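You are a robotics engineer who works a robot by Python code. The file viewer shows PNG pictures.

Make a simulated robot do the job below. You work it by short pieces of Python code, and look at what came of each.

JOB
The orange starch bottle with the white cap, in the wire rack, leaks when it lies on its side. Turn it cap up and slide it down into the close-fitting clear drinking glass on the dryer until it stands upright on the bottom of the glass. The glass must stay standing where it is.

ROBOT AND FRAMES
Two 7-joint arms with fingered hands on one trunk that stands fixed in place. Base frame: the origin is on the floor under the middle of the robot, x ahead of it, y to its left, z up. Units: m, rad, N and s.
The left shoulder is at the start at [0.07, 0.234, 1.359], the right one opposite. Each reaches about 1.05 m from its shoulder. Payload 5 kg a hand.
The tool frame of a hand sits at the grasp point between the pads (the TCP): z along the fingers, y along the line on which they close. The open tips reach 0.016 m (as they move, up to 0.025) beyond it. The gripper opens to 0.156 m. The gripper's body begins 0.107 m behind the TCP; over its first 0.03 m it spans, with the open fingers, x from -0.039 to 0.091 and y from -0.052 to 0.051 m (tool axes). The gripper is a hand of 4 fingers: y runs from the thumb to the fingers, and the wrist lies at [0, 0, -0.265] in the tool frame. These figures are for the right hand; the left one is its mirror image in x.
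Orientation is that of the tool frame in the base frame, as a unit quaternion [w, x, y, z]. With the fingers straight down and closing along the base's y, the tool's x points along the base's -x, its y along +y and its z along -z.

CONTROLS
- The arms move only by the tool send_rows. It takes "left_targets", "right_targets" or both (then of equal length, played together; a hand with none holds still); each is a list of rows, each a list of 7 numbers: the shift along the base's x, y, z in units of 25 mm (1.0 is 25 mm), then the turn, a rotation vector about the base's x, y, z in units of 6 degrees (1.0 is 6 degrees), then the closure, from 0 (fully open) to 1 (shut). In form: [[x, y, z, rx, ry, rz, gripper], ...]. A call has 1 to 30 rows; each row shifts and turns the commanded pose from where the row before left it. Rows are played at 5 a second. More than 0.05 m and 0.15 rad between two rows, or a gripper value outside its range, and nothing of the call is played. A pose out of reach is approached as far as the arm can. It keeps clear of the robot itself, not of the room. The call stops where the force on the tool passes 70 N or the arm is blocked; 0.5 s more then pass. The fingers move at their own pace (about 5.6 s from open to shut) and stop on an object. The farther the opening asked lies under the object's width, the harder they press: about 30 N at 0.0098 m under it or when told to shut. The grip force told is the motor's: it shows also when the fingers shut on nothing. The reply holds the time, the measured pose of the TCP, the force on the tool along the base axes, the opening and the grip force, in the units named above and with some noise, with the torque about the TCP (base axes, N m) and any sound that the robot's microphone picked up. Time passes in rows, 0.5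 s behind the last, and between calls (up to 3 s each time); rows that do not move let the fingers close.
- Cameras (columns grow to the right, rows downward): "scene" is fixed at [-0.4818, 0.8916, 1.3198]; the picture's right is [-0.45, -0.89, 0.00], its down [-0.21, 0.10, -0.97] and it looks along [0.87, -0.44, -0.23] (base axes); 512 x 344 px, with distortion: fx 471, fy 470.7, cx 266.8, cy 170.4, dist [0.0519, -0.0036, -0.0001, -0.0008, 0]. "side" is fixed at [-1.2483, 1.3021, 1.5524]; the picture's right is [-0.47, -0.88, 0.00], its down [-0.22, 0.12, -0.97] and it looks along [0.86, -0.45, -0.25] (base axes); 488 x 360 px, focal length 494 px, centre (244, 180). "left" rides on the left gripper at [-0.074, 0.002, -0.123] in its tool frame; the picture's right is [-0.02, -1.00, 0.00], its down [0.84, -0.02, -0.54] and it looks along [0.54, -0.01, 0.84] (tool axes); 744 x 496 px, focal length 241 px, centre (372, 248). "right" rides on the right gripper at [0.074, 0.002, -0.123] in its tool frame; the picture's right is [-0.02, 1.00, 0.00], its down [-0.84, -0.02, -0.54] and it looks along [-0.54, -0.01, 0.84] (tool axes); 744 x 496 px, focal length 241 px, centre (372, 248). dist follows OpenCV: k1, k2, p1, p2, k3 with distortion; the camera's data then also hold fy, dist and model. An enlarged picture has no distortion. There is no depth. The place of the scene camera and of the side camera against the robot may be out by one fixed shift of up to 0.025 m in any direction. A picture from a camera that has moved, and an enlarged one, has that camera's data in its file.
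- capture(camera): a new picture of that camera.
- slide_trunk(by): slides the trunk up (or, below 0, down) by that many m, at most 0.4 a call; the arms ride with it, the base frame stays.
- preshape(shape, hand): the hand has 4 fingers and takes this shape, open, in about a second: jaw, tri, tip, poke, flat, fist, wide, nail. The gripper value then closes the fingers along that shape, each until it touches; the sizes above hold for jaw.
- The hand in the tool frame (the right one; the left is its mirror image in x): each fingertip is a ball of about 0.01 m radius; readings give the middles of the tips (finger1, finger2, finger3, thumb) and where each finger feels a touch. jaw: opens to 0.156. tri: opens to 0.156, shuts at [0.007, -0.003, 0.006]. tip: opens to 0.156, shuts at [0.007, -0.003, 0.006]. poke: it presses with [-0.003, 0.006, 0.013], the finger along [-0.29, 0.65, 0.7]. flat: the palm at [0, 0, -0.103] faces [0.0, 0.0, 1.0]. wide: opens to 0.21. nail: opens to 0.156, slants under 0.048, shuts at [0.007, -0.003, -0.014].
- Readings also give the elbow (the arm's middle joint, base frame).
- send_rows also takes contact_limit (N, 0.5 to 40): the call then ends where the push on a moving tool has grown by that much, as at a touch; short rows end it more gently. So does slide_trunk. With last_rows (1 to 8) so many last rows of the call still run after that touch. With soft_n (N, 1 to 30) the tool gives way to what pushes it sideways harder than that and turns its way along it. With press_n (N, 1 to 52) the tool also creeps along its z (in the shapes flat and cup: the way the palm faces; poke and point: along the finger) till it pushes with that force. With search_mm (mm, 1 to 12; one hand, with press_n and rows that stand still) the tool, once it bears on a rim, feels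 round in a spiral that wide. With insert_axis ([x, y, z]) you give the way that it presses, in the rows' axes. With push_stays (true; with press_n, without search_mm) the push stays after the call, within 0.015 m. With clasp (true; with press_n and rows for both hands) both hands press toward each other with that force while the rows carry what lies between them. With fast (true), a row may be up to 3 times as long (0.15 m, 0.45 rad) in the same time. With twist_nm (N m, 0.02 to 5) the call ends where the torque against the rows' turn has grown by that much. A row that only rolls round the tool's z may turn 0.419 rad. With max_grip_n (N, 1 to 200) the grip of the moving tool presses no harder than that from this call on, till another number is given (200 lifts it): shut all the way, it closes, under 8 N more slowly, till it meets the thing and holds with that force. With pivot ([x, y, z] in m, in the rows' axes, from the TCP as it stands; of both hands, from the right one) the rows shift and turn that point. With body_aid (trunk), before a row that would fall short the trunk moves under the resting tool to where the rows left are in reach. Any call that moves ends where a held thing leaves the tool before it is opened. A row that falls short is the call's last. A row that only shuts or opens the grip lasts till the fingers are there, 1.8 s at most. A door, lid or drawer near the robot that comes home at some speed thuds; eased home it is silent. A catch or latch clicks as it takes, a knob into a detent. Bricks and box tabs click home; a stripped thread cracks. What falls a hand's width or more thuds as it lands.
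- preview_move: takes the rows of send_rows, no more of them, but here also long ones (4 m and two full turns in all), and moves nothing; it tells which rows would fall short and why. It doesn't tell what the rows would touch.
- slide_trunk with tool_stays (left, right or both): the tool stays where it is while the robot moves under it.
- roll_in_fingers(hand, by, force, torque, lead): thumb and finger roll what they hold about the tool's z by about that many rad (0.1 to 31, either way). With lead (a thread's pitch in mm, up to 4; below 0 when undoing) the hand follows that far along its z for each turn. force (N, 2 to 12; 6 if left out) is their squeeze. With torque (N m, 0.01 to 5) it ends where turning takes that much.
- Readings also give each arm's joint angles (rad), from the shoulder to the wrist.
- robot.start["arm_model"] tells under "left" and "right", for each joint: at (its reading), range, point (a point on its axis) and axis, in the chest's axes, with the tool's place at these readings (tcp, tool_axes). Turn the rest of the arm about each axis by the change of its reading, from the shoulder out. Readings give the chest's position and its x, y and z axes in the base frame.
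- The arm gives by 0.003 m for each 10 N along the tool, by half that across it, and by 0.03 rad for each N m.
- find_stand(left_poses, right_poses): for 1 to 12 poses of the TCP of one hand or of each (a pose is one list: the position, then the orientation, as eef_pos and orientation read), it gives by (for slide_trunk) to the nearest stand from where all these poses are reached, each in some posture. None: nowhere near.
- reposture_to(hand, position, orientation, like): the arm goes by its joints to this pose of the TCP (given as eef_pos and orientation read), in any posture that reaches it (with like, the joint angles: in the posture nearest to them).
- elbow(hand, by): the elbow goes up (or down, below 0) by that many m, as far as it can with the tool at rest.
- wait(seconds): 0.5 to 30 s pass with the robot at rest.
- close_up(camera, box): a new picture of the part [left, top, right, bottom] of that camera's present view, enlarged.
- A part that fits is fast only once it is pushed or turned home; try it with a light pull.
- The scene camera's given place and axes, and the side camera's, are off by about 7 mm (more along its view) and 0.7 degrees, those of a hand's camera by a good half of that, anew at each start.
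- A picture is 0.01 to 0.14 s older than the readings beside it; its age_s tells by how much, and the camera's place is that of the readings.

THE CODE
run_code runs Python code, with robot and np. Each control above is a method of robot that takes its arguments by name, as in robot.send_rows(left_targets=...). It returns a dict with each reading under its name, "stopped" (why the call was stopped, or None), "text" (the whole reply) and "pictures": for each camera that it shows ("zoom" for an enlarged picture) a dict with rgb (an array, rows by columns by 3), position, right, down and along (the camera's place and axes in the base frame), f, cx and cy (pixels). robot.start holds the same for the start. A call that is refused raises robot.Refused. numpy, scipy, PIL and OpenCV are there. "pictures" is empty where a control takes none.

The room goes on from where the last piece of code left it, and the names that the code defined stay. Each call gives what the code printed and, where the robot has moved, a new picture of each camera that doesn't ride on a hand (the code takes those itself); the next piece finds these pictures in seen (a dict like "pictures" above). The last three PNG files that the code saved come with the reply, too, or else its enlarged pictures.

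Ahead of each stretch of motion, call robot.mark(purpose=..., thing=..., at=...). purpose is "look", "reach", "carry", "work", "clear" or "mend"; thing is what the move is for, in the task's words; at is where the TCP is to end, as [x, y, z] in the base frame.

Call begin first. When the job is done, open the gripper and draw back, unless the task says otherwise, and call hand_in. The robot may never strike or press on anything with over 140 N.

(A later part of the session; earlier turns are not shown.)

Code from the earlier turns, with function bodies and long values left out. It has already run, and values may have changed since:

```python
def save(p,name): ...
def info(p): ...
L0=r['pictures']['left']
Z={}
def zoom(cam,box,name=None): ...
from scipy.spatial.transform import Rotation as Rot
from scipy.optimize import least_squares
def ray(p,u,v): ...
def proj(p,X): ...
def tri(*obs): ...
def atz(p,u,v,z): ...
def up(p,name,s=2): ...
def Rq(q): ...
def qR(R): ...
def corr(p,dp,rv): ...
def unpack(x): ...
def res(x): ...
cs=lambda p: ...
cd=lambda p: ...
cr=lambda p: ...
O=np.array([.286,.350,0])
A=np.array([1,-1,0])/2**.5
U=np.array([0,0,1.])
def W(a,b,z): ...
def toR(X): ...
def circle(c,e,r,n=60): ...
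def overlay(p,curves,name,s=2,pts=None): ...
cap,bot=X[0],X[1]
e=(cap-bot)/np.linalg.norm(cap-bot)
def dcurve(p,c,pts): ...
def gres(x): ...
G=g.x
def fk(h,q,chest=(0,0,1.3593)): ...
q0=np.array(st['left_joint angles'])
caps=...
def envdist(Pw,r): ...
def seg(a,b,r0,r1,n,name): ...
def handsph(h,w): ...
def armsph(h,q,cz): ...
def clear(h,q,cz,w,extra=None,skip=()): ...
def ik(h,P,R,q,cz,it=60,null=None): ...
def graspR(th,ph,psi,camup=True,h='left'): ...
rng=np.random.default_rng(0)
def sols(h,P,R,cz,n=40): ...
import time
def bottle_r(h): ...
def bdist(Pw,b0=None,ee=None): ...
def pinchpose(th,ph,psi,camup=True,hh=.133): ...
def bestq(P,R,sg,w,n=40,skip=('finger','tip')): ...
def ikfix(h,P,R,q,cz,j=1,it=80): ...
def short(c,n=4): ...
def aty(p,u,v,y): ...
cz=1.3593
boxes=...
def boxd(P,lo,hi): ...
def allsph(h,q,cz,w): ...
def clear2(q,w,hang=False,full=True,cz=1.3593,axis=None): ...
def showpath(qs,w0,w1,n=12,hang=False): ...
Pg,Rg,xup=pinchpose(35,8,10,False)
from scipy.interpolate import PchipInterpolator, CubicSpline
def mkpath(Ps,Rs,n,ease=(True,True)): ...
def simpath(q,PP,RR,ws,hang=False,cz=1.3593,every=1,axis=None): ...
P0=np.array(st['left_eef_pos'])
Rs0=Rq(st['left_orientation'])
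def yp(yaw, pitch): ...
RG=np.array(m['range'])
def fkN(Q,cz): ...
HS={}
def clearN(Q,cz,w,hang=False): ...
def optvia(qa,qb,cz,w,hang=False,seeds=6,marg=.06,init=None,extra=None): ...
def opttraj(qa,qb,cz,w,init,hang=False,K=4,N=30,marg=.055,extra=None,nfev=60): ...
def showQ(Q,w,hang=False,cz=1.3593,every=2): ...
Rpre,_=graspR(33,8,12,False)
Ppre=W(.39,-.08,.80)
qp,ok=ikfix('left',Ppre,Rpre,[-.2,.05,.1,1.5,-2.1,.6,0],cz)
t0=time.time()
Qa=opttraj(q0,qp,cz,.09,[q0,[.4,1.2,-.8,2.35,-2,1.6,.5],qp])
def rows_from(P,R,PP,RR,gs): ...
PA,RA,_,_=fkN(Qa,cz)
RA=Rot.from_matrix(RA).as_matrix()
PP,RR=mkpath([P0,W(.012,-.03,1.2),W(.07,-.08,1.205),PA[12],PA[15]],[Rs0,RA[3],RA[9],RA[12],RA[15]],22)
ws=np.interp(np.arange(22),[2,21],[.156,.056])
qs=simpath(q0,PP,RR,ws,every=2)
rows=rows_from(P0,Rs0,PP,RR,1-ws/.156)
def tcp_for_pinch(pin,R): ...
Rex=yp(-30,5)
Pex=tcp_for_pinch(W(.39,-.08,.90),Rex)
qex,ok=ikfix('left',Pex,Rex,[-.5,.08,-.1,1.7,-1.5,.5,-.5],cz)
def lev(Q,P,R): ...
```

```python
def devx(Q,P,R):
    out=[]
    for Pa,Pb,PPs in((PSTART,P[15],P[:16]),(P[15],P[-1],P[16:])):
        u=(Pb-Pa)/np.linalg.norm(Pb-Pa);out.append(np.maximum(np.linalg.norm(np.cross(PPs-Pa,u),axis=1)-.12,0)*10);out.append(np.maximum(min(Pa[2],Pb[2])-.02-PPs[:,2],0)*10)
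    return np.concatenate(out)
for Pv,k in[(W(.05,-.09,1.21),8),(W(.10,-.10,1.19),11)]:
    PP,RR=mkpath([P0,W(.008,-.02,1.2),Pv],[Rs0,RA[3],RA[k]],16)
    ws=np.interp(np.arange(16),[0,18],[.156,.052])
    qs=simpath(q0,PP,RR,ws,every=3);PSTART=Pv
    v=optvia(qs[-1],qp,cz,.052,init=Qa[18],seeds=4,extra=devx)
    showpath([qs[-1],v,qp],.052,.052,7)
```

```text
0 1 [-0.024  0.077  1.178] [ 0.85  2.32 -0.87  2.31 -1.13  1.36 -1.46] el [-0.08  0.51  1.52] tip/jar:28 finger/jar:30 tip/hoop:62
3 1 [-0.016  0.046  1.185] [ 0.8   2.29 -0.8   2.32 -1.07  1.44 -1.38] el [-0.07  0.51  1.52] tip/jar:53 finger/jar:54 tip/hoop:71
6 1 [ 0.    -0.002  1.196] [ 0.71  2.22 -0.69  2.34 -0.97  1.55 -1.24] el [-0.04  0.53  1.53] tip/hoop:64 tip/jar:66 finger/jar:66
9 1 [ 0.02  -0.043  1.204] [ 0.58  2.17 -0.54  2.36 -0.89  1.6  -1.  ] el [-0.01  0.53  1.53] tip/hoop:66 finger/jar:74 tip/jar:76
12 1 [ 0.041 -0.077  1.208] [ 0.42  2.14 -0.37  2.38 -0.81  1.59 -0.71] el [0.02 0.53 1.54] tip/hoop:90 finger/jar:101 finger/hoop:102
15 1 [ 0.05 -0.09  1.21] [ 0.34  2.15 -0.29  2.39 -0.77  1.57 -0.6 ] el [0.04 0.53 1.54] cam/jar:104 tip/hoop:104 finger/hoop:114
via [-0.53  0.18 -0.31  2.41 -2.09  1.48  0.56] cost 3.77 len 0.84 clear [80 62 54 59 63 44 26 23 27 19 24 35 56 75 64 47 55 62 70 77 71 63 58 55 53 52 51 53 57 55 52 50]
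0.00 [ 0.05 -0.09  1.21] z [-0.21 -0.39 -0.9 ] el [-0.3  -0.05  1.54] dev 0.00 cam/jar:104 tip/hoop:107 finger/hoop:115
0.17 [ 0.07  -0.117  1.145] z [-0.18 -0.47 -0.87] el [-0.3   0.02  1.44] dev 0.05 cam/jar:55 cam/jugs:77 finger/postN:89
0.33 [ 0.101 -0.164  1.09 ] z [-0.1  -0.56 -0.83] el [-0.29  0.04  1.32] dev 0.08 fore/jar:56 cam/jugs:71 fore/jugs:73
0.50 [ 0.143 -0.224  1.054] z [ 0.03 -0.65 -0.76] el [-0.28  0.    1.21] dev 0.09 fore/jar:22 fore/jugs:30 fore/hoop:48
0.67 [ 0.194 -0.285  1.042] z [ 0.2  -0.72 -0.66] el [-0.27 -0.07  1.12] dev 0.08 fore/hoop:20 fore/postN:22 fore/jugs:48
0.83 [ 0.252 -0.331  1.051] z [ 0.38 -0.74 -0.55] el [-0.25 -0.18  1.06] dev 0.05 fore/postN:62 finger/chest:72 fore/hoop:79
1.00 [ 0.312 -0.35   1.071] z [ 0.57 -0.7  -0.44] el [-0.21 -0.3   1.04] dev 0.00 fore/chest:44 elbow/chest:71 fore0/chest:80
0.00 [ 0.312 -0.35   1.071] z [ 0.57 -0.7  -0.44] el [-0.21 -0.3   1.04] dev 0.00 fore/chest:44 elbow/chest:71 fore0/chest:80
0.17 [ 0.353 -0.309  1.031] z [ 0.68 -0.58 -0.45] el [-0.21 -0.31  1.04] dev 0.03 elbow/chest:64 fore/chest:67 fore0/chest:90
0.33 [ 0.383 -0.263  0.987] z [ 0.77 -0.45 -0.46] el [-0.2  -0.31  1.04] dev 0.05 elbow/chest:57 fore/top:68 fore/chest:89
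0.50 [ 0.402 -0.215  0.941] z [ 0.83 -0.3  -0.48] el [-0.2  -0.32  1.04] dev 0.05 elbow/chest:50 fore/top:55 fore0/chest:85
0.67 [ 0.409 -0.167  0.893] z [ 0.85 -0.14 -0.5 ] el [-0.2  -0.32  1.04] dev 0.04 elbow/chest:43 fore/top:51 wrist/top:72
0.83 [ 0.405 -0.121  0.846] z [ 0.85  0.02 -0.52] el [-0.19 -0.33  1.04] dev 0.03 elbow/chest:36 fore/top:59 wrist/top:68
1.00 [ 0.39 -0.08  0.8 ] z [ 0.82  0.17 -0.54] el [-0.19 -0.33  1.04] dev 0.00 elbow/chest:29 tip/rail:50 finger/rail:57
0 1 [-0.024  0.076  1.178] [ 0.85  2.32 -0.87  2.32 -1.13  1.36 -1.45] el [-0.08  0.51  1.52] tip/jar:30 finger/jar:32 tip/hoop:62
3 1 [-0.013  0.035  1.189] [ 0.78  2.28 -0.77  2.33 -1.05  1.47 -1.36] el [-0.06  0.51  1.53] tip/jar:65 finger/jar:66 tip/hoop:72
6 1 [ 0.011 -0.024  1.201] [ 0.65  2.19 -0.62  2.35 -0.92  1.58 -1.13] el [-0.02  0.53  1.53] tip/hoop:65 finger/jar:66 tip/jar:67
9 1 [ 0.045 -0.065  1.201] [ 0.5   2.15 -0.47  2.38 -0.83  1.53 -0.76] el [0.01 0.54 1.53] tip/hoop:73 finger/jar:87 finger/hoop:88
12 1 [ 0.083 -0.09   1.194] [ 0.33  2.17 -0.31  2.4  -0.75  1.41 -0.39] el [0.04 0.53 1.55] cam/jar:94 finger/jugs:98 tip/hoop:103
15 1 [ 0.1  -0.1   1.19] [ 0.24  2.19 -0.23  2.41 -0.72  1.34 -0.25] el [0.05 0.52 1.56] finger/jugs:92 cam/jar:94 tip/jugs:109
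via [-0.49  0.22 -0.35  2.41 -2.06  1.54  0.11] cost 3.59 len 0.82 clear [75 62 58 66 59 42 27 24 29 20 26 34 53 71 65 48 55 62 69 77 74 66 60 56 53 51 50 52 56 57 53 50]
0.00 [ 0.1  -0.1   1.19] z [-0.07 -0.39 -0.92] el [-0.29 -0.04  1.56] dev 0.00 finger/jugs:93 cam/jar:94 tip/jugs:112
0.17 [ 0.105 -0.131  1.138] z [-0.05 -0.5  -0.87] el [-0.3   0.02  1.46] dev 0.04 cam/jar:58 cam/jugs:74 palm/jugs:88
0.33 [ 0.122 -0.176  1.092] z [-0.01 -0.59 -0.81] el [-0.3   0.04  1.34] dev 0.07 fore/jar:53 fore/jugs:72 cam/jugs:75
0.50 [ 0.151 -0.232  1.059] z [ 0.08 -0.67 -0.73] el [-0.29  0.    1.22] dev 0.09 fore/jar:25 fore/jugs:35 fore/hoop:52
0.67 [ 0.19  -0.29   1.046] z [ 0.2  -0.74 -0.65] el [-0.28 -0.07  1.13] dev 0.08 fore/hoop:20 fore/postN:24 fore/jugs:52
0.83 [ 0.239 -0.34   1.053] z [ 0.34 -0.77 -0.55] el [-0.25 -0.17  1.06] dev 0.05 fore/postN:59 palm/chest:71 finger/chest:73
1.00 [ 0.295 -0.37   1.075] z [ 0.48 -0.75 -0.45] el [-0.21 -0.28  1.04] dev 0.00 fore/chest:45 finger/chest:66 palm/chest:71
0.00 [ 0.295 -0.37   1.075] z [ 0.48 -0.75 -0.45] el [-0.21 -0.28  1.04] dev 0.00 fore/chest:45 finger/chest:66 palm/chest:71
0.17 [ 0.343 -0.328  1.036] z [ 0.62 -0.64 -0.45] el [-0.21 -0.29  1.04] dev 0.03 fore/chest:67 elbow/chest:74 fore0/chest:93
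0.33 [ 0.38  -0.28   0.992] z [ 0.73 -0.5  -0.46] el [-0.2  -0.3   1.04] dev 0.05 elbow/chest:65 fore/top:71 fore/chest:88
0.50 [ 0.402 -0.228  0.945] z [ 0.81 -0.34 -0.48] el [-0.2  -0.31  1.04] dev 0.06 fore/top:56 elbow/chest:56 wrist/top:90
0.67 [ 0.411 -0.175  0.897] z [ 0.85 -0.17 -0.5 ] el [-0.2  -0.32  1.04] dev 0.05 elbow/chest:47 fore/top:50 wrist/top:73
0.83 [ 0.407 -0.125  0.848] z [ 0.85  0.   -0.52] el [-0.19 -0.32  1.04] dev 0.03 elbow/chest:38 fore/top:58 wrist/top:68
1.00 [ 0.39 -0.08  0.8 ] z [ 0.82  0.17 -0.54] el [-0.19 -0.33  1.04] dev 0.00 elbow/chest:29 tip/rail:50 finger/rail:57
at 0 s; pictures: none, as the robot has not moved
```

```python
last=dict(robot.start)
def rep(r):
    global last,Pm,Rm,qm,czm
    last=r;Pm=np.array(r['left_eef_pos']);Rm=Rq(r['left_orientation']);qm=np.array(r['left_joint angles']);czm=r['chest position'][2]
    print('\n'.join(l for l in r['text'].split('\n') if not l.startswith(('right_','chest axes','trunk travel'))));print('stopped:',r['stopped'],'rack:',toR(Pm))
Pv=W(.07,-.095,1.205)
PP,RR=mkpath([P0,W(.008,-.02,1.2),Pv],[Rs0,RA[3],RA[9]],16)
gs=np.interp(np.arange(16),[1,15],[0,.66])
robot.mark(purpose='reach',thing='orange starch bottle',at=Pg.tolist())
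rep(robot.send_rows(left_targets=rows_from(P0,Rs0,PP,RR,gs)))
Pc,Rc=PP[-1],RR[-1]
print(simpath(q0,PP,RR,.05,every=0)[-1])
```

```text
time: 3.7
left_eef_pos: [0.2688, 0.2329, 1.2065]
left_orientation: [-0.221, -0.29, 0.931, -0.019]
left_force: [-0.1, -0.6, 0.8]
left_moment: [0.0, -0.01, -0.01]
left_gripper_width: 0.0537
left_grasp_force: 5.1
left_shape: jaw
left_fingertips: [[-0.0215, 0.0358, 0.0053], [0.0214, 0.0352, 0.0054], [0.0214, -0.036, 0.0061], [-0.0215, -0.0364, 0.0066]]
left_joint angles: [0.271, 2.161, -0.229, 2.382, -0.737, 1.501, -0.464]
left_elbow: [0.0493, 0.5289, 1.5497]
left joints allow a turn about the tool's z of: [2.793, -3.665]
chest position: [0.0004, -0.0005, 1.359]
stopped: None rack: [ 0.0706 -0.095   1.2065]
[ 0.2811  2.157  -0.2437  2.3873 -0.7438  1.4979 -0.4688]
at 4 s; pictures: scene, side
```

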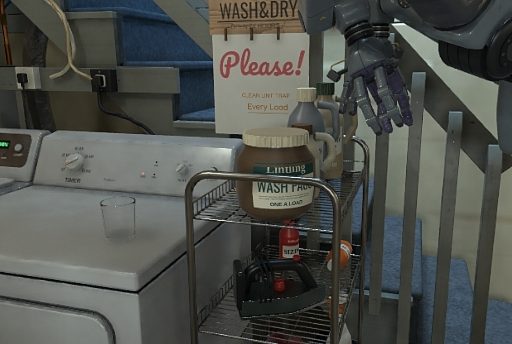

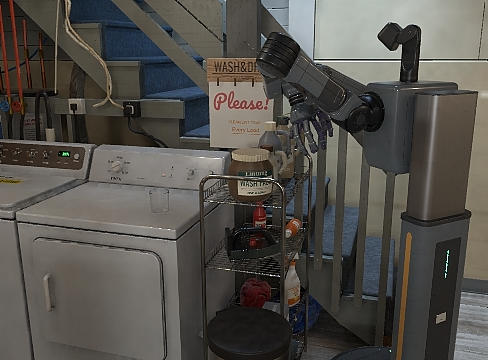

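```python
r=robot.capture(camera='left');L1=r['pictures']['left'];print(r['text'])
p=zoom('scene',[330,50,440,145]);Z['sf']=p
def fingerlines(P,R,ty,my,mz,dy,dz):
    return [P+np.array([(sx*.022,sy*.037,-.113),(sx*.022,sy*my,mz),(sx*.022,sy*dy,dz),(sx*.022,sy*ty,.006)])@R.T for sx in(1,-1) for sy in(1,-1)]
cur=fingerlines(Pm,Rm,.036,.055,-.056,.051,-.018)
overlay(cs(p),cur,'a.png',2);overlay(L1,cur,'b.png',2)
overlay(L0,fingerlines(P0,Rs0,.088,.072,-.06,.084,-.02),'c.png',1)
```

```text
taken
scene [330, 50, 440, 145] (346, 512, 3) {'position': [-0.4818, 0.8916, 1.3198], 'right': [-0.4506, -0.8927, 0.0], 'down': [-0.2079, 0.1049, -0.9725], 'along': [0.8682, -0.4382, -0.2329], 'f': 1717.8, 'cx': -172.8, 'cy': 437.6, 'age_s': 0.096}
at 4 s; pictures: a.png, b.png, c.png
```

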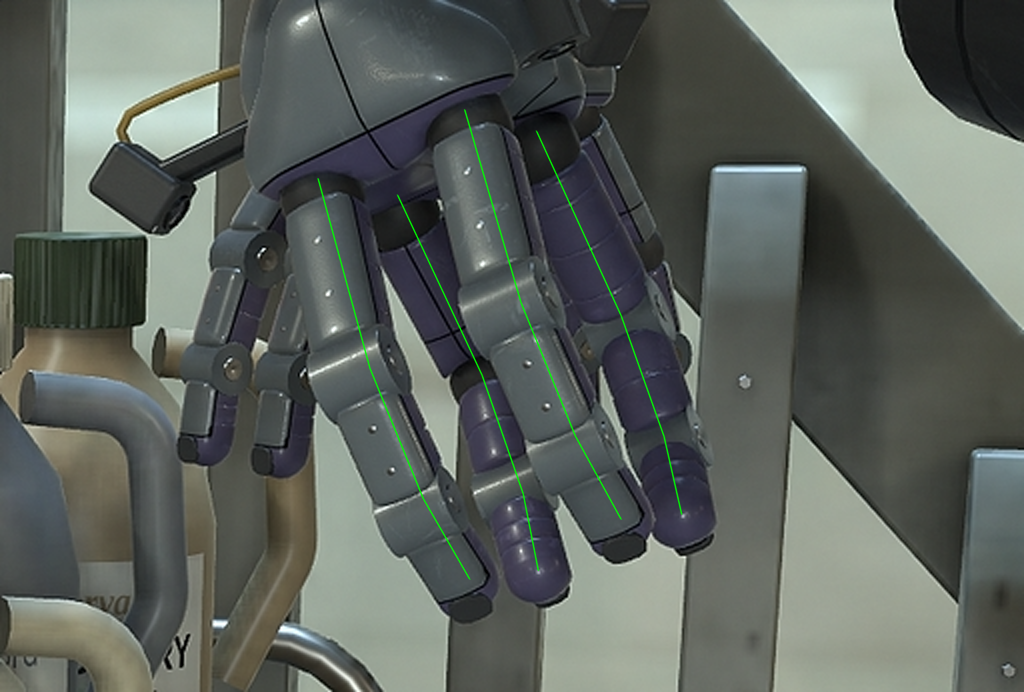

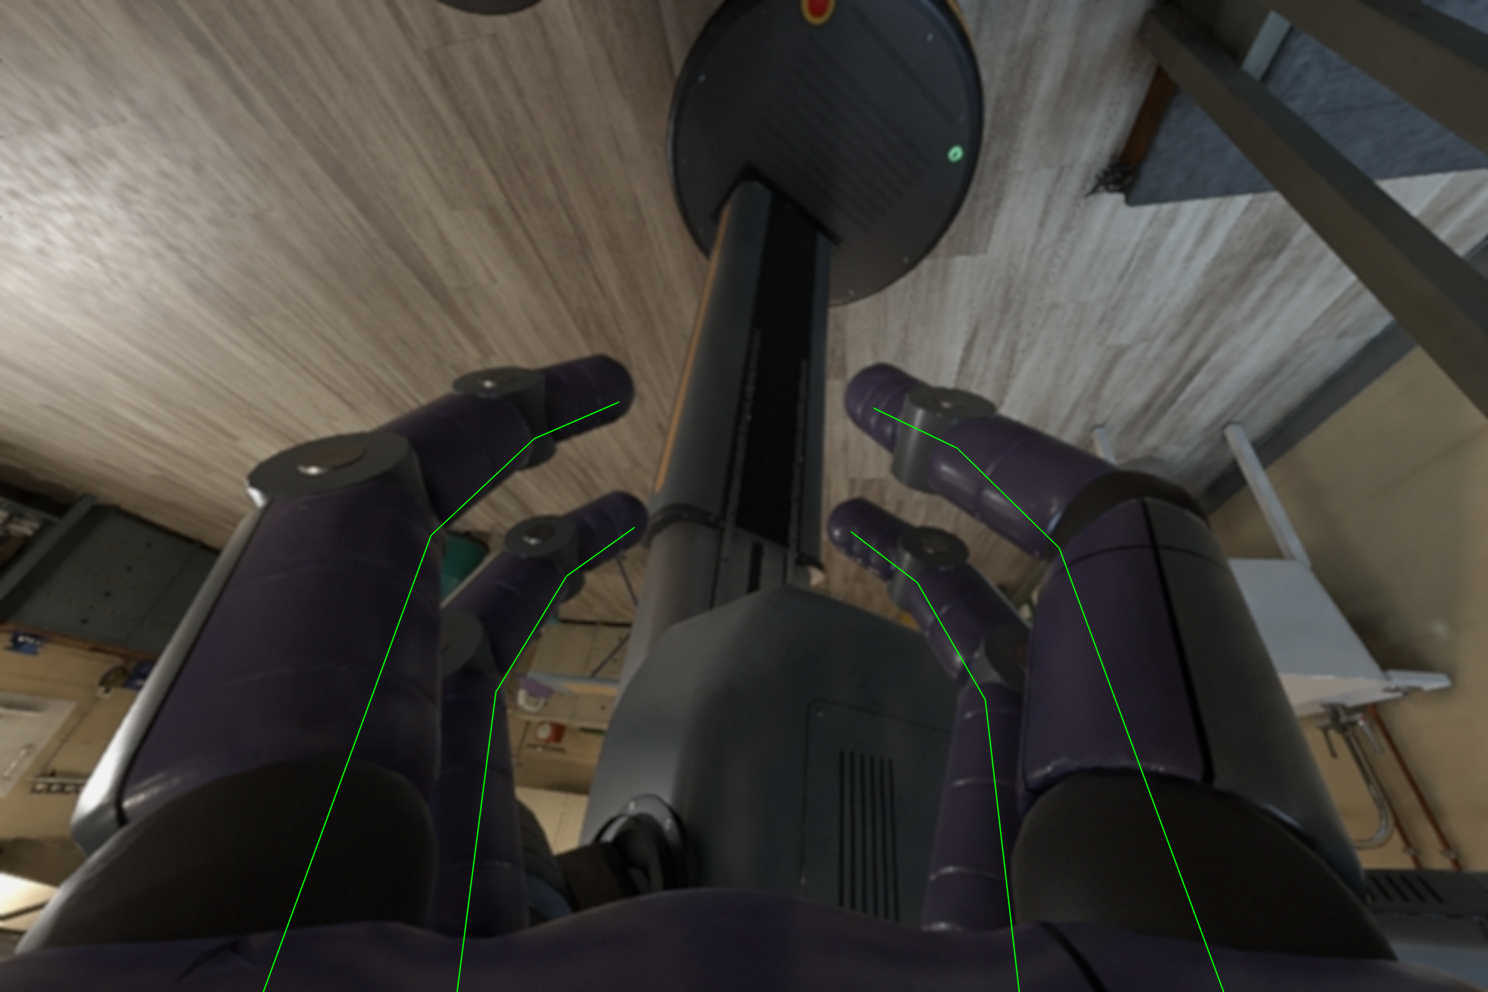

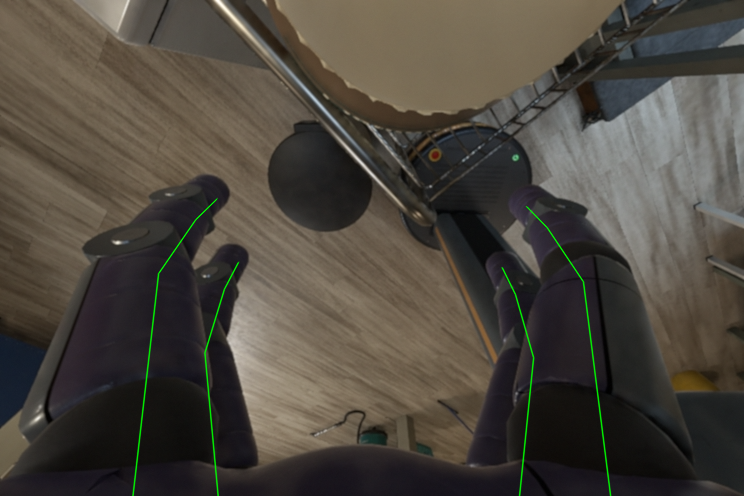

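```python
Z['lt']=zoom('left',[270,160,470,293],'a.png')
tipsT=np.array([[-.022,.0365,.006],[.022,.0365,.006],[.022,-.0365,.006],[-.022,-.0365,.006]])
def toTool(p,P,R):
    q=dict(p);q['position']=R.T@(np.array(p['position'])-P)
    for k in('right','down','along'):q[k]=R.T@np.array(p[k])
    return q
LT=toTool(L0,P0,Rs0);print(info(LT));print(info(toTool(L1,Pm,Rm)))
up(Z['lt'],'a.png',2)
```

```text
left [270, 160, 470, 293] (496, 744, 3) {'position': [0.3717, 0.2941, 1.2856], 'right': [0.5658, -0.818, -0.104], 'down': [-0.3856, -0.374, 0.8435], 'along': [-0.7288, -0.437, -0.527], 'f': 897.8, 'cx': 379.4, 'cy': 328.0, 'age_s': 0.108}
{'position': [-0.0748, 0.0018, -0.1232], 'right': [-0.0255, -0.9997, -0.0006], 'down': [0.8387, -0.021, -0.5442], 'along': [0.544, -0.0144, 0.839], 'f': 241.3, 'cx': 372.0, 'cy': 248.0, 'age_s': 0.091}
{'position': [-0.0747, 0.0018, -0.1225], 'right': [-0.0245, -0.9997, 0.001], 'down': [0.8383, -0.0211, -0.5449], 'along': [0.5447, -0.0125, 0.8385], 'f': 241.3, 'cx': 372.0, 'cy': 248.0, 'age_s': 0.108}
at 4 s; pictures: a.png
```

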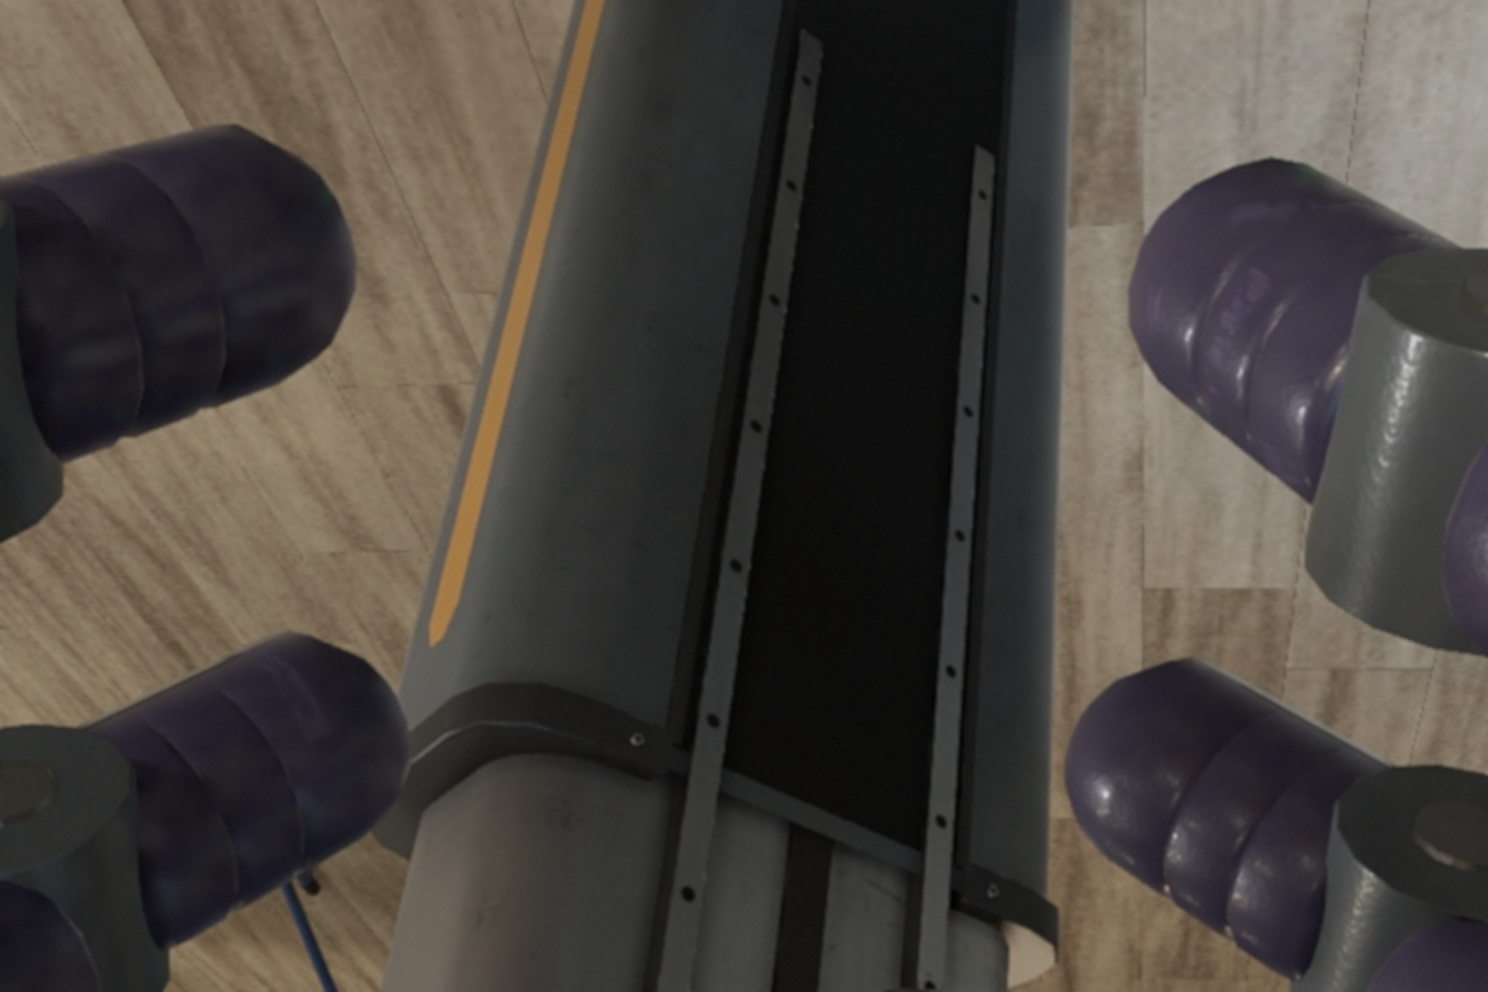

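```python
ZT=dict(LT);ZT.update(f=Z['lt']['f'],cx=Z['lt']['cx'],cy=Z['lt']['cy'])
uvz=np.array([(222,257),(293,744),(1181,772),(1263,291)])/2
tipsO=tipsT.copy();tipsO[:,1]=np.sign(tipsO[:,1])*.088;uvo=np.array([(210,192),(233,258),(501,265),(527,202)])
def f(x): return np.r_[x[:3]/.004,x[3:]/.007,((proj(corr(ZT,x[:3],x[3:]),tipsT)-uvz)/1.5).ravel(),((proj(corr(LT,x[:3],x[3:]),tipsO)-uvo)/1.5).ravel()]
o=least_squares(f,np.zeros(6));CL=o.x;print(CL,f(CL))
def cl(p,R=None):
    R=Rm if R is None else R
    return corr(p,R@CL[:3],R@CL[3:])
LTc=corr(LT,CL[:3],CL[3:])
def atx(p,u,v,x):
    o,d=ray(p,u,v); return o+d*(x-o[0])/d[0]
print('mid',atx(LTc,325/2,460/2,-.036),'dist',atx(LTc,492/2,381/2,-.034),atx(LTc,537/2,533/2,.010),'open mid',atx(LTc,128,236,-.036))
def handsph(h,w):
    ty=w/2+.01; tz=.006
    my=np.interp(ty,[.01,.0365,.088],[.052,.063,.073]); dy=np.interp(ty,[.01,.0365,.088],[.029,.052,.085])
    S=[]
    for sx in(-1,1):
        for sy in(-1,1):
            x=.022*sx
            S+=seg((x,sy*.037,-.113),(x,sy*my,-.057),.014,.0145,4,'finger')+seg((x,sy*my,-.057),(x,sy*dy,-.016),.0125,.013,4,'finger')[1:]+seg((x,sy*dy,-.016),(x,sy*ty,tz),.011,.0105,3,'tip')[1:]
            S+=[(np.array([sx*.02,sy*.032,-.127]),.026,'palm')]
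    S+=[(np.array([0,0,-.15]),.04,'palm'),(np.array([0,0,-.19]),.033,'palm'),(np.array([-.078 if h=='left' else .078,0,-.133]),.02,'cam')]
    return S
HS.clear()
for th,ph,psi in[(35,8,10),(35,4,10),(35,0,10),(35,4,7),(35,0,14),(37,4,8)]:
    P,R,xup=pinchpose(th,ph,psi,False);P=P+.005*R[:,2]
    q,ok=ikfix('left',P,R,[-.2,0,.1,1.5,-2.1,.6,0],cz);print(th,ph,psi,short(clear('left',q,cz,.05),8))
PSTART=Pm
v=optvia(qm,qp,cz,.052,init=Qa[18],seeds=6,extra=devx,marg=.05)
showpath([qm,v,qp],.052,.052,9)
```

```text
[ 0.0048 -0.002   0.0073 -0.0061  0.0112 -0.0031] [ 1.2043 -0.494   1.8164 -0.8648  1.603  -0.4496  3.9629 -0.6983  3.3562  2.5582 -6.1219  0.7602 -2.0889 -2.0279 -4.3744 -0.5179 -2.9837  0.463
  4.0189  0.6793  5.2335 -0.7019]
mid [-0.036   0.0564 -0.0587] dist [-0.034   0.0501 -0.0224] [ 0.01    0.0526 -0.0158] open mid [-0.036   0.0627 -0.0622]
35 8 10 finger/rail:2 cam/iron:13 tip/mid:15 tip/rail:16 wrist/top:21 finger/mid:22 tip/low:24 finger/low:31
35 4 10 finger/rail:6 cam/iron:13 tip/rail:16 tip/mid:17 wrist/top:20 finger/mid:26 tip/low:26 fore/postN:26
35 0 10 finger/rail:8 cam/iron:12 tip/rail:16 tip/mid:20 wrist/top:20 fore/iron:20 fore/postN:21 tip/low:28
35 4 7 finger/rail:6 cam/iron:11 tip/rail:16 tip/mid:17 wrist/top:20 fore/iron:21 fore/postN:22 finger/mid:26
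35 0 14 finger/rail:7 cam/iron:16 tip/rail:16 tip/mid:20 wrist/top:20 fore/postN:27 tip/low:28 finger/mid:30
37 4 8 finger/rail:6 wrist/top:13 cam/iron:16 tip/rail:16 tip/mid:17 fore/iron:23 fore/postN:23 tip/low:26
via [-0.52  0.11 -0.25  2.41 -2.22  1.29 -0.01] cost 1.81 len 0.76 clear [83 64 54 48 47 47 28 22 29 19 23 33 52 74 65 46 53 61 65 64 61 53 48 46 45 45 45 48 53 52 51 50]
0.00 [ 0.071 -0.094  1.207] z [-0.17 -0.4  -0.9 ] el [-0.29 -0.04  1.55] dev 0.00 cam/jar:106 finger/jugs:112 tip/hoop:119
0.12 [ 0.089 -0.109  1.158] z [-0.12 -0.44 -0.89] el [-0.3   0.01  1.47] dev 0.04 cam/jar:64 cam/jugs:79 finger/hoop:98
0.25 [ 0.115 -0.135  1.114] z [-0.03 -0.5  -0.87] el [-0.3   0.03  1.38] dev 0.07 cam/jugs:48 cam/jar:56 palm/jugs:84
0.38 [ 0.149 -0.169  1.08 ] z [ 0.08 -0.56 -0.83] el [-0.29  0.03  1.29] dev 0.09 fore/jar:47 cam/jugs:53 fore/jugs:63
0.50 [ 0.189 -0.208  1.058] z [ 0.21 -0.61 -0.77] el [-0.28 -0.    1.2 ] dev 0.09 fore/jar:21 fore/jugs:33 fore/hoop:50
0.62 [ 0.235 -0.243  1.049] z [ 0.36 -0.63 -0.69] el [-0.27 -0.06  1.13] dev 0.08 fore/hoop:16 fore/postN:28 fore/jugs:33
0.75 [ 0.282 -0.27   1.053] z [ 0.51 -0.62 -0.6 ] el [-0.25 -0.14  1.07] dev 0.06 fore/postN:30 fore/hoop:40 fore/jugs:55
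0.88 [ 0.329 -0.281  1.063] z [ 0.65 -0.56 -0.51] el [-0.23 -0.23  1.04] dev 0.04 fore/postN:75 fore/jugs:79 fore/chest:85
1.00 [ 0.37  -0.274  1.075] z [ 0.77 -0.46 -0.44] el [-0.2  -0.32  1.04] dev 0.00 fore/chest:46 elbow/chest:48 fore0/chest:74
0.00 [ 0.37  -0.274  1.075] z [ 0.77 -0.46 -0.44] el [-0.2  -0.32  1.04] dev 0.00 fore/chest:46 elbow/chest:48 fore0/chest:74
0.12 [ 0.388 -0.248  1.045] z [ 0.81 -0.39 -0.44] el [-0.19 -0.32  1.04] dev 0.02 elbow/chest:45 fore/chest:62 fore0/chest:82
0.25 [ 0.402 -0.222  1.013] z [ 0.84 -0.32 -0.45] el [-0.19 -0.32  1.04] dev 0.03 elbow/chest:43 fore/top:70 fore/chest:77
0.38 [ 0.411 -0.196  0.979] z [ 0.86 -0.24 -0.46] el [-0.19 -0.32  1.04] dev 0.03 elbow/chest:41 fore/top:53 fore0/chest:78
0.50 [ 0.416 -0.17   0.944] z [ 0.87 -0.16 -0.47] el [-0.19 -0.32  1.04] dev 0.04 elbow/chest:38 fore/top:46 fore0/chest:76
0.62 [ 0.416 -0.146  0.909] z [ 0.87 -0.07 -0.49] el [-0.19 -0.33  1.04] dev 0.03 elbow/chest:36 fore/top:45 wrist/top:70
0.75 [ 0.412 -0.122  0.872] z [ 0.86  0.01 -0.5 ] el [-0.19 -0.33  1.04] dev 0.03 elbow/chest:34 fore/top:48 finger/top:63
0.88 [ 0.403 -0.1    0.836] z [ 0.85  0.09 -0.52] el [-0.19 -0.33  1.04] dev 0.02 elbow/chest:31 fore/top:62 wrist/top:66
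1.00 [ 0.39 -0.08  0.8 ] z [ 0.82  0.17 -0.54] el [-0.19 -0.33  1.04] dev 0.00 elbow/chest:29 tip/rail:55 finger/rail:59
at 4 s; pictures: none, as the robot has not moved
```

```python
CL=np.array([0,-.001,0,-.004,0,0.])
def tcp_for_pinch(pin,R): return np.array(pin)-R@np.array([-.022,0,.006])
pinG=bot+.133*e
Rg,_=graspR(35,2,11,False);Pg=tcp_for_pinch(pinG,Rg)
Rn,_=graspR(26,2,15,False);Pn=tcp_for_pinch(pinG+.04*U+.0*A,Rn)
qn,ok=ikfix('left',Pn,Rn,[-.2,.03,.1,1.5,-2.1,.6,0],cz);print(ok,qn,short(clear2(qn,.052),7))
def optpoly(qa,qb,init,cz,w,hang=False,marg=.055,extra=None,n=12,wl=2):
    K=len(init);s=np.linspace(0,1,n+1)[1:,None]
    def path(v):
        V=np.vstack([qa,v.reshape(K,7),qb]);return np.vstack([qa[None]]+[V[i]+(V[i+1]-V[i])*s for i in range(K+1)])
    def rs(v):
        Q=path(v);d,P,R=clearN(Q,cz,w,hang)
        r=[np.maximum(marg-d,0)*30,np.diff(P,axis=0).ravel()*wl,np.diff(R,axis=0).ravel()*.4,.3*np.diff(Q,axis=0).ravel()]
        for i in range(K+1):
            Pa,Pb,S=P[i*n],P[(i+1)*n],P[i*n:(i+1)*n];u=(Pb-Pa)/np.linalg.norm(Pb-Pa)
            r+=[np.maximum(np.linalg.norm(np.cross(S-Pa,u),axis=1)-.11,0)*10,np.maximum(min(Pa[2],Pb[2])-.015-S[:,2],0)*10]
        if extra:r.append(extra(Q,P,R))
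        return np.concatenate(r)
    lo=np.tile(RG[:,0]+.1,K);hi=np.tile(RG[:,1]-.1,K);lo[1::7]=.05
    o=least_squares(rs,np.clip(np.ravel(init),lo+.01,hi-.01),bounds=(lo,hi),max_nfev=80);print('cost',o.cost);return o.x.reshape(K,7),o.cost
cands=[optpoly(qm,qp,[Qa[i]+rng.normal(0,.1,7),Qa[j]+rng.normal(0,.1,7)],cz,.052) for i,j in[(14,22),(16,23),(17,24),(12,21)]]
V=min(cands,key=lambda c:c[1])[0];print(V)
showpath([qm,*V,qp,qn],.052,.052,7)
```

```text
True [-0.2521  0.03    0.0558  1.4992 -1.8601  0.6228  0.038 ] wrist/top:15 fore/postN:27 cam/iron:27 finger/rail:35 tip/rail:37 wrist/jugs:43 cam/rail:46
cost 1.5087590242867874
cost 1.7608052700755306
cost 1.8201912949068713
cost 1.3155234712414998
[[ 1.3579  1.5366 -0.3346  2.4126 -0.7226  1.4833  0.3869]
 [-0.7133  0.7547 -0.4997  2.4133 -0.9651  0.5866 -0.3407]]
0.00 [ 0.071 -0.094  1.207] z [-0.17 -0.4  -0.9 ] el [-0.29 -0.04  1.55] dev 0.00 cam/jar:106 finger/jugs:112 tip/hoop:119
0.17 [ 0.101 -0.095  1.243] z [-0.01 -0.36 -0.93] el [-0.32 -0.04  1.51] dev 0.02 finger/jugs:121 tip/jugs:124 finger/rarm:130
0.33 [ 0.125 -0.101  1.283] z [ 0.15 -0.31 -0.94] el [-0.34 -0.04  1.48] dev 0.04 finger/rarm:109 palm/rarm:130 tip/rarm:130
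0.50 [ 0.143 -0.114  1.325] z [ 0.29 -0.28 -0.92] el [-0.34 -0.02  1.44] dev 0.04 finger/rarm:101 tip/rarm:107 palm/rarm:122
0.67 [ 0.154 -0.133  1.368] z [ 0.42 -0.25 -0.88] el [-0.33 -0.01  1.41] dev 0.04 finger/rarm:85 finger/chest:105 tip/rarm:108
0.83 [ 0.158 -0.158  1.408] z [ 0.52 -0.22 -0.82] el [-0.32  0.01  1.39] dev 0.02 finger/chest:80 finger/rarm:88 palm/chest:93
1.00 [ 0.155 -0.19   1.444] z [ 0.61 -0.21 -0.77] el [-0.3   0.03  1.38] dev 0.00 finger/chest:51 palm/chest:77 tip/chest:79
0.00 [ 0.155 -0.19   1.444] z [ 0.61 -0.21 -0.77] el [-0.3   0.03  1.38] dev 0.00 finger/chest:51 palm/chest:77 tip/chest:79
0.17 [ 0.208 -0.202  1.396] z [ 0.52 -0.49 -0.7 ] el [-0.26  0.06  1.35] dev 0.03 finger/rarm:59 tip/rarm:78 finger/chest:88
0.33 [ 0.248 -0.224  1.346] z [ 0.46 -0.72 -0.52] el [-0.24  0.07  1.29] dev 0.04 finger/rarm:48 palm/rarm:56 tip/rarm:78
0.50 [ 0.276 -0.249  1.297] z [ 0.47 -0.84 -0.29] el [-0.24  0.04  1.22] dev 0.05 palm/rarm:36 finger/rarm:42 fore/jar:58
0.67 [ 0.296 -0.274  1.25 ] z [ 0.54 -0.84 -0.05] el [-0.26 -0.01  1.16] dev 0.04 fore/hoop:25 fore/jugs:38 fore/postN:43
0.83 [ 0.305 -0.296  1.2  ] z [ 0.68 -0.73  0.1 ] el [-0.3  -0.09  1.13] dev 0.03 fore/postN:45 fore/hoop:60 fore/top:82
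1.00 [ 0.302 -0.318  1.144] z [ 0.83 -0.55  0.13] el [-0.34 -0.18  1.14] dev 0.00 wrist/chest:56 finger/chest:64 palm/chest:70
0.00 [ 0.302 -0.318  1.144] z [ 0.83 -0.55  0.13] el [-0.34 -0.18  1.14] dev 0.00 wrist/chest:56 finger/chest:64 palm/chest:70
0.17 [ 0.331 -0.287  1.089] z [ 0.88 -0.47  0.  ] el [-0.32 -0.21  1.12] dev 0.02 wrist/chest:81 fore/chest:97 palm/chest:109
0.33 [ 0.356 -0.246  1.033] z [ 0.93 -0.36 -0.12] el [-0.3  -0.24  1.09] dev 0.03 wrist/top:101 fore/top:107 wrist/chest:108
0.50 [ 0.376 -0.2    0.975] z [ 0.94 -0.22 -0.24] el [-0.28 -0.26  1.08] dev 0.03 wrist/top:85 fore/top:85 fore/postN:101
0.67 [ 0.389 -0.154  0.917] z [ 0.93 -0.08 -0.35] el [-0.25 -0.29  1.06] dev 0.03 fore/top:72 finger/top:74 wrist/top:75
0.83 [ 0.393 -0.112  0.858] z [ 0.89  0.06 -0.45] el [-0.22 -0.31  1.05] dev 0.02 elbow/chest:69 wrist/top:69 palm/top:70
1.00 [ 0.39 -0.08  0.8 ] z [ 0.82  0.17 -0.54] el [-0.19 -0.33  1.04] dev 0.00 elbow/chest:29 tip/rail:55 finger/rail:59
0.00 [ 0.39 -0.08  0.8 ] z [ 0.82  0.17 -0.54] el [-0.19 -0.33  1.04] dev 0.00 elbow/chest:29 tip/rail:55 finger/rail:59
0.17 [ 0.392 -0.056  0.793] z [ 0.83  0.17 -0.53] el [-0.18 -0.32  1.03] dev 0.01 elbow/chest:29 tip/rail:37 finger/rail:45
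0.33 [ 0.395 -0.031  0.789] z [ 0.83  0.16 -0.53] el [-0.16 -0.31  1.03] dev 0.01 tip/rail:29 wrist/top:32 elbow/chest:32
0.50 [ 0.397 -0.006  0.786] z [ 0.84  0.16 -0.51] el [-0.15 -0.3   1.02] dev 0.01 wrist/top:17 tip/rail:35 elbow/chest:38
0.67 [0.399 0.02  0.786] z [ 0.86  0.16 -0.49] el [-0.14 -0.29  1.02] dev 0.01 wrist/top:9 tip/rail:22 cam/rail:32
0.83 [0.401 0.046 0.788] z [ 0.87  0.16 -0.47] el [-0.13 -0.28  1.01] dev 0.01 wrist/top:10 tip/rail:23 finger/rail:29
1.00 [0.403 0.072 0.791] z [ 0.88  0.17 -0.44] el [-0.12 -0.27  1.01] dev 0.00 wrist/top:15 fore/postN:27 cam/iron:27
at 4 s; pictures: none, as the robot has not moved
```

```python
caps=[c for c in caps if c[0] not in('hoop','postN')]+[('postN',(-.004,-.002,0),(-.004,-.002,1.05),.011),('hoop',(-.004,-.002,1.05),(-.004,.012,1.083),.012),('hoop',(-.004,.012,1.083),(-.004,.045,1.097),.012),('hoop',(-.004,.045,1.097),(-.004,.31,1.097),.012)]
boxes=[b for b in boxes if b[0] not in('jar','jugs')]+[('jugs',(.2,.05,1.0),(.32,.33,1.18))]
_env=envdist
def envdist(Pw,r):
    out=_env(Pw,r);Pr=toR(Pw)
    q=np.stack([np.hypot(Pr[:,0]-.132,Pr[:,1]-.17)-.108,np.abs(Pr[:,2]-1.08)-.095],1)
    out['jar']=np.linalg.norm(np.maximum(q,0),axis=1)+np.minimum(q.max(1),0)-r
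    return out
cur=[np.array([W(*c[1]),W(*c[2])]) for c in caps if c[0] in('hoop','postN','postF','postB','hoopF')]+[circle(W(.132,.17,z),U,.108) for z in(1.0,1.1,1.175)]
overlay(cs(seen['scene']),cur,'a.png',3)
Rpre,_=graspR(26,2,15,False);Ppre=W(.40,-.07,.80)
qp,ok=ikfix('left',Ppre,Rpre,[-.5,.03,-.1,1.8,-2.1,.4,0],cz);print(qp)
cands=[optpoly(qm,qp,[v+rng.normal(0,.15,7)],cz,.052,wl=4,n=20,marg=.05) for i in range(5)]
V=min(cands,key=lambda c:c[1])[0];print(V)
showpath([qm,*V,qp,qn],.052,.052,9)
```

```text
[-0.5131  0.03   -0.1496  1.7161 -1.9214  0.4085  0.0852]
cost 1.8429277159301791
cost 1.8486280345402453
cost 1.8081945891557094
cost 1.7994966864247206
cost 1.8511875579330686
[[-0.273   0.1083 -0.3982  2.4132 -2.5906  1.9029 -1.1764]]
0.00 [ 0.071 -0.094  1.207] z [-0.17 -0.4  -0.9 ] el [-0.29 -0.04  1.55] dev 0.00 cam/jar:105 tip/hoop:123 finger/jugs:127
0.12 [ 0.068 -0.099  1.157] z [-0.19 -0.4  -0.9 ] el [-0.3   0.01  1.47] dev 0.04 cam/jar:60 finger/hoop:84 cam/jugs:85
0.25 [ 0.077 -0.111  1.107] z [-0.17 -0.4  -0.9 ] el [-0.3   0.03  1.38] dev 0.08 cam/jar:47 cam/jugs:58 finger/hoop:66
0.38 [ 0.098 -0.134  1.061] z [-0.13 -0.4  -0.91] el [-0.29  0.03  1.29] dev 0.10 fore/jar:57 cam/jugs:68 fore/jugs:70
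0.50 [ 0.129 -0.165  1.023] z [-0.05 -0.41 -0.91] el [-0.27  0.01  1.2 ] dev 0.11 fore/jar:34 fore/jugs:44 fore/hoop:60
0.62 [ 0.169 -0.202  0.999] z [ 0.04 -0.41 -0.91] el [-0.25 -0.04  1.13] dev 0.10 fore/hoop:22 fore/jar:48 fore/jugs:48
0.75 [ 0.214 -0.239  0.989] z [ 0.14 -0.42 -0.9 ] el [-0.22 -0.1   1.07] dev 0.08 fore/hoop:30 fore/postN:36 fore0/hoop:44
0.88 [ 0.26  -0.271  0.994] z [ 0.23 -0.42 -0.88] el [-0.18 -0.18  1.03] dev 0.04 fore/hoop:75 fore/postN:76 fore0/hoop:80
1.00 [ 0.304 -0.294  1.011] z [ 0.32 -0.42 -0.85] el [-0.13 -0.26  1.01] dev 0.00 fore/chest:40 fore0/chest:58 elbow/chest:65
0.00 [ 0.304 -0.294  1.011] z [ 0.32 -0.42 -0.85] el [-0.13 -0.26  1.01] dev 0.00 fore/chest:40 fore0/chest:58 elbow/chest:65
0.12 [ 0.342 -0.294  0.998] z [ 0.43 -0.47 -0.77] el [-0.14 -0.27  1.02] dev 0.04 fore/chest:56 elbow/chest:58 fore0/chest:69
0.25 [ 0.377 -0.286  0.985] z [ 0.54 -0.49 -0.68] el [-0.15 -0.28  1.02] dev 0.06 elbow/chest:51 fore/chest:72 fore0/chest:82
0.38 [ 0.407 -0.268  0.97 ] z [ 0.65 -0.48 -0.59] el [-0.15 -0.29  1.02] dev 0.09 elbow/chest:44 fore/top:67 fore0/chest:82
0.50 [ 0.43  -0.241  0.951] z [ 0.75 -0.42 -0.51] el [-0.16 -0.3   1.02] dev 0.10 elbow/chest:39 fore/top:47 fore0/chest:76
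0.62 [ 0.443 -0.206  0.926] z [ 0.84 -0.31 -0.44] el [-0.16 -0.31  1.03] dev 0.10 elbow/chest:33 fore/top:45 wrist/top:67
0.75 [ 0.444 -0.163  0.892] z [ 0.9  -0.18 -0.41] el [-0.17 -0.32  1.03] dev 0.08 elbow/chest:29 fore/top:55 wrist/top:58
0.88 [ 0.431 -0.116  0.85 ] z [ 0.91 -0.01 -0.41] el [-0.17 -0.32  1.03] dev 0.05 elbow/chest:25 wrist/top:57 fore0/chest:63
1.00 [ 0.4  -0.07  0.8 ] z [ 0.88  0.17 -0.44] el [-0.18 -0.33  1.04] dev 0.00 elbow/chest:22 tip/rail:46 finger/rail:48
0.00 [ 0.4  -0.07  0.8 ] z [ 0.88  0.17 -0.44] el [-0.18 -0.33  1.04] dev 0.00 elbow/chest:22 tip/rail:46 finger/rail:48
0.12 [ 0.401 -0.052  0.796] z [ 0.88  0.17 -0.44] el [-0.17 -0.32  1.03] dev 0.00 elbow/chest:23 tip/rail:35 finger/rail:41
0.25 [ 0.401 -0.035  0.793] z [ 0.88  0.17 -0.44] el [-0.16 -0.32  1.03] dev 0.00 elbow/chest:26 tip/rail:30 finger/rail:39
0.38 [ 0.402 -0.017  0.791] z [ 0.88  0.17 -0.45] el [-0.16 -0.31  1.02] dev 0.01 elbow/chest:30 tip/rail:31 wrist/top:34
0.50 [0.402 0.001 0.789] z [ 0.88  0.17 -0.45] el [-0.15 -0.3   1.02] dev 0.01 wrist/top:25 cam/rail:32 tip/rail:35
0.62 [0.402 0.019 0.788] z [ 0.88  0.17 -0.45] el [-0.14 -0.29  1.02] dev 0.01 wrist/top:19 tip/rail:25 cam/rail:27
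0.75 [0.403 0.037 0.789] z [ 0.88  0.17 -0.44] el [-0.13 -0.28  1.02] dev 0.00 wrist/top:16 tip/rail:23 cam/rail:28
0.88 [0.403 0.055 0.79 ] z [ 0.88  0.17 -0.44] el [-0.13 -0.27  1.01] dev 0.00 wrist/top:15 tip/rail:28 finger/rail:30
1.00 [0.403 0.072 0.791] z [ 0.88  0.17 -0.44] el [-0.12 -0.27  1.01] dev 0.00 wrist/top:15 fore/postN:27 cam/iron:27
at 4 s; pictures: a.png
```

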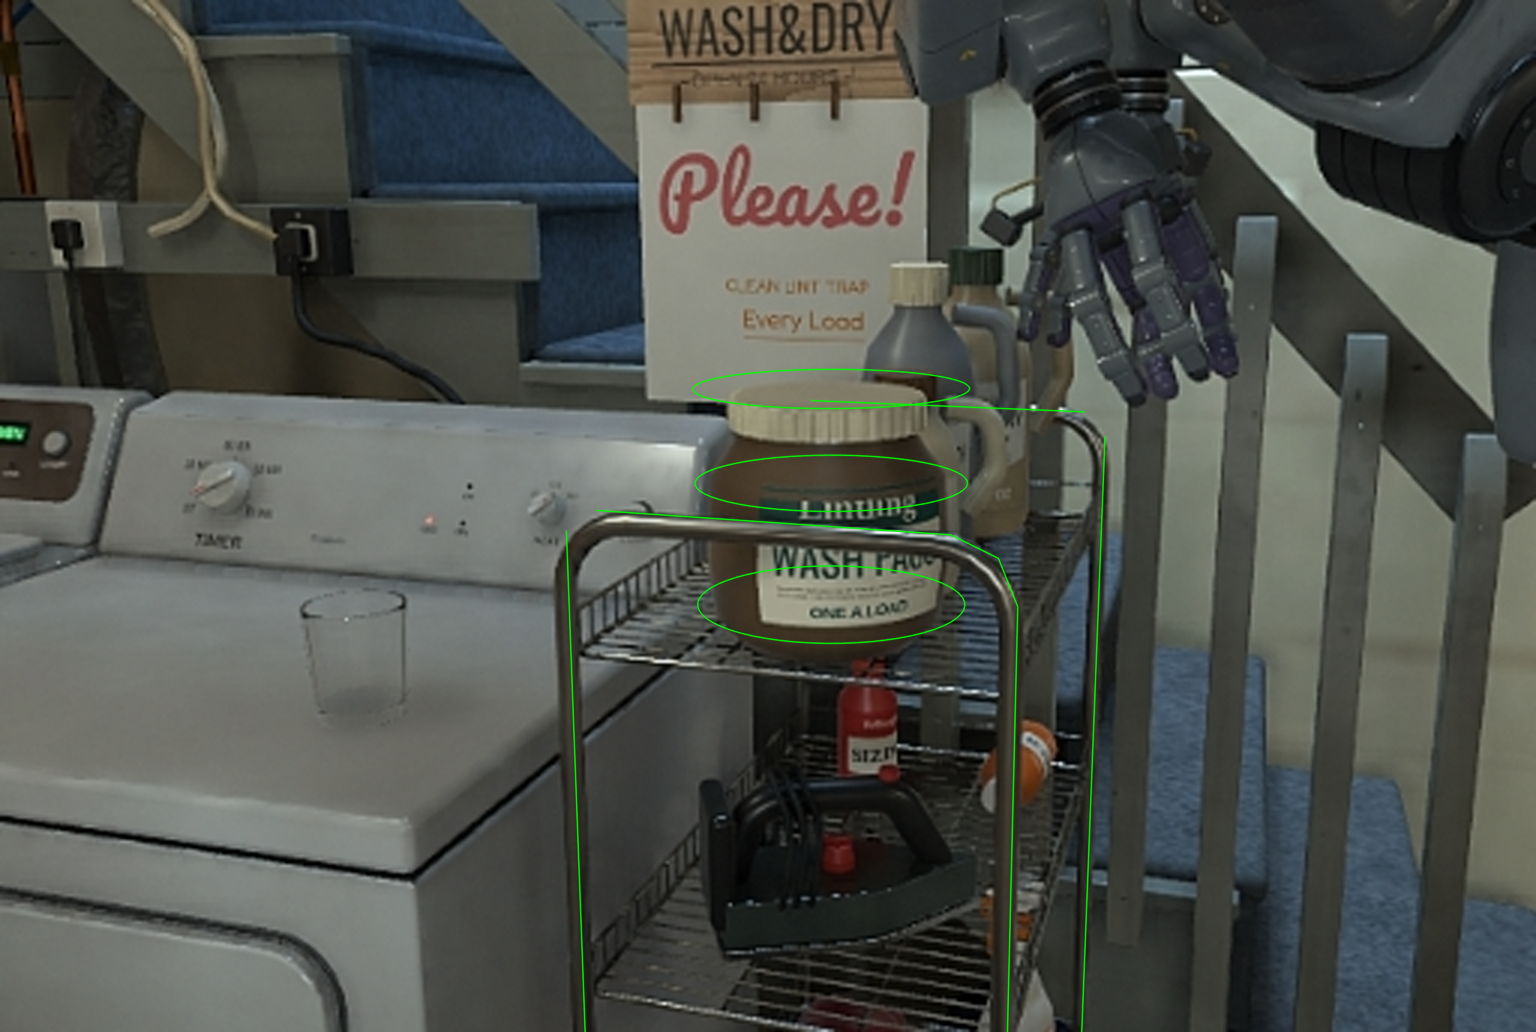

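```python
caps=[c for c in caps if c[0] not in('hoop','postN')]+[('postN',(-.004,0,0),(-.004,0,1.045),.011),('hoop',(-.004,0,1.045),(-.004,.014,1.078),.012),('hoop',(-.004,.014,1.078),(-.004,.047,1.091),.012),('hoop',(-.004,.047,1.091),(-.004,.31,1.091),.012)]
for v1 in([-.36,.2,-.40,2.42,-2.4,1.55,-.2],[-.40,.22,-.40,2.43,-2.4,1.5,0],[-.33,.15,-.40,2.42,-2.5,1.6,-.2]):
    v1=np.array(v1);Q=qm+(v1-qm)*np.linspace(0,1,41)[:,None];d,P,R=clearN(Q,cz,.052);print(np.round(d*1000).astype(int),toR(P[-1]))
    Q=v1+(qp-v1)*np.linspace(0,1,21)[:,None];d,P,R=clearN(Q,cz,.052);print(np.round(d*1000).astype(int))
```

```text
[105  94  85  75  66  58  51  45  42  40  42  45  50  56  56  49  43  38  33  30  29  30  32  37  36  30  26  25  26  30  36  43  52  61  70  79  76
  67  58  49  42] [ 0.3375 -0.3211  1.0343]
[42 48 55 62 69 77 79 69 60 55 52 50 50 50 54 59 56 53 50 47 44]
[105  94  84  74  65  57  50  44  41  40  41  45  50  56  53  46  40  35  32  29  29  31  34  39  36  31  28  27  29  33  39  47  55  64  73  82  74
  65  56  48  40] [ 0.3344 -0.3252  1.0293]
[40 47 54 61 68 76 80 71 63 58 55 54 53 53 57 60 57 53 50 47 44]
[105  94  85  75  66  58  50  45  41  39  40  43  48  54  59  52  46  40  35  32  31  32  34  38  34  28  25  25  27  31  38  46  54  62  71  81  72
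  63  54  46  39] [ 0.3491 -0.3032  1.0324]
[39 45 52 59 67 74 78 72 62 55 51 50 49 49 52 55 53 50 48 46 44]
at 4 s; pictures: none, as the robot has not moved
```

```python
def repost(q,P=None,R=None):
    global Pc,Rc
    if P is None: P,R,_,_=fk('left',q,(0,0,czm))
    R=Rot.from_matrix(R).as_matrix()
    r=robot.reposture_to(hand='left',position=[float(x) for x in P],orientation=qR(R),like=[float(x) for x in q])
    Pc,Rc=P,R;rep(r);print('asked',P,q)
v1=np.array([-.40,.22,-.40,2.43,-2.4,1.5,-.15])
repost(v1)
```

```text
Traceback (most recent call last):
  File "code34", line 9, in <module>
    repost(v1)
    ~~~~~~^^^^
  File "code34", line 6, in repost
    r=robot.reposture_to(hand='left',position=[float(x) for x in P],orientation=qR(R),like=[float(x) for x in q])
Refused: it found no way there; nothing moved
at 4 s; pictures: scene, side
```

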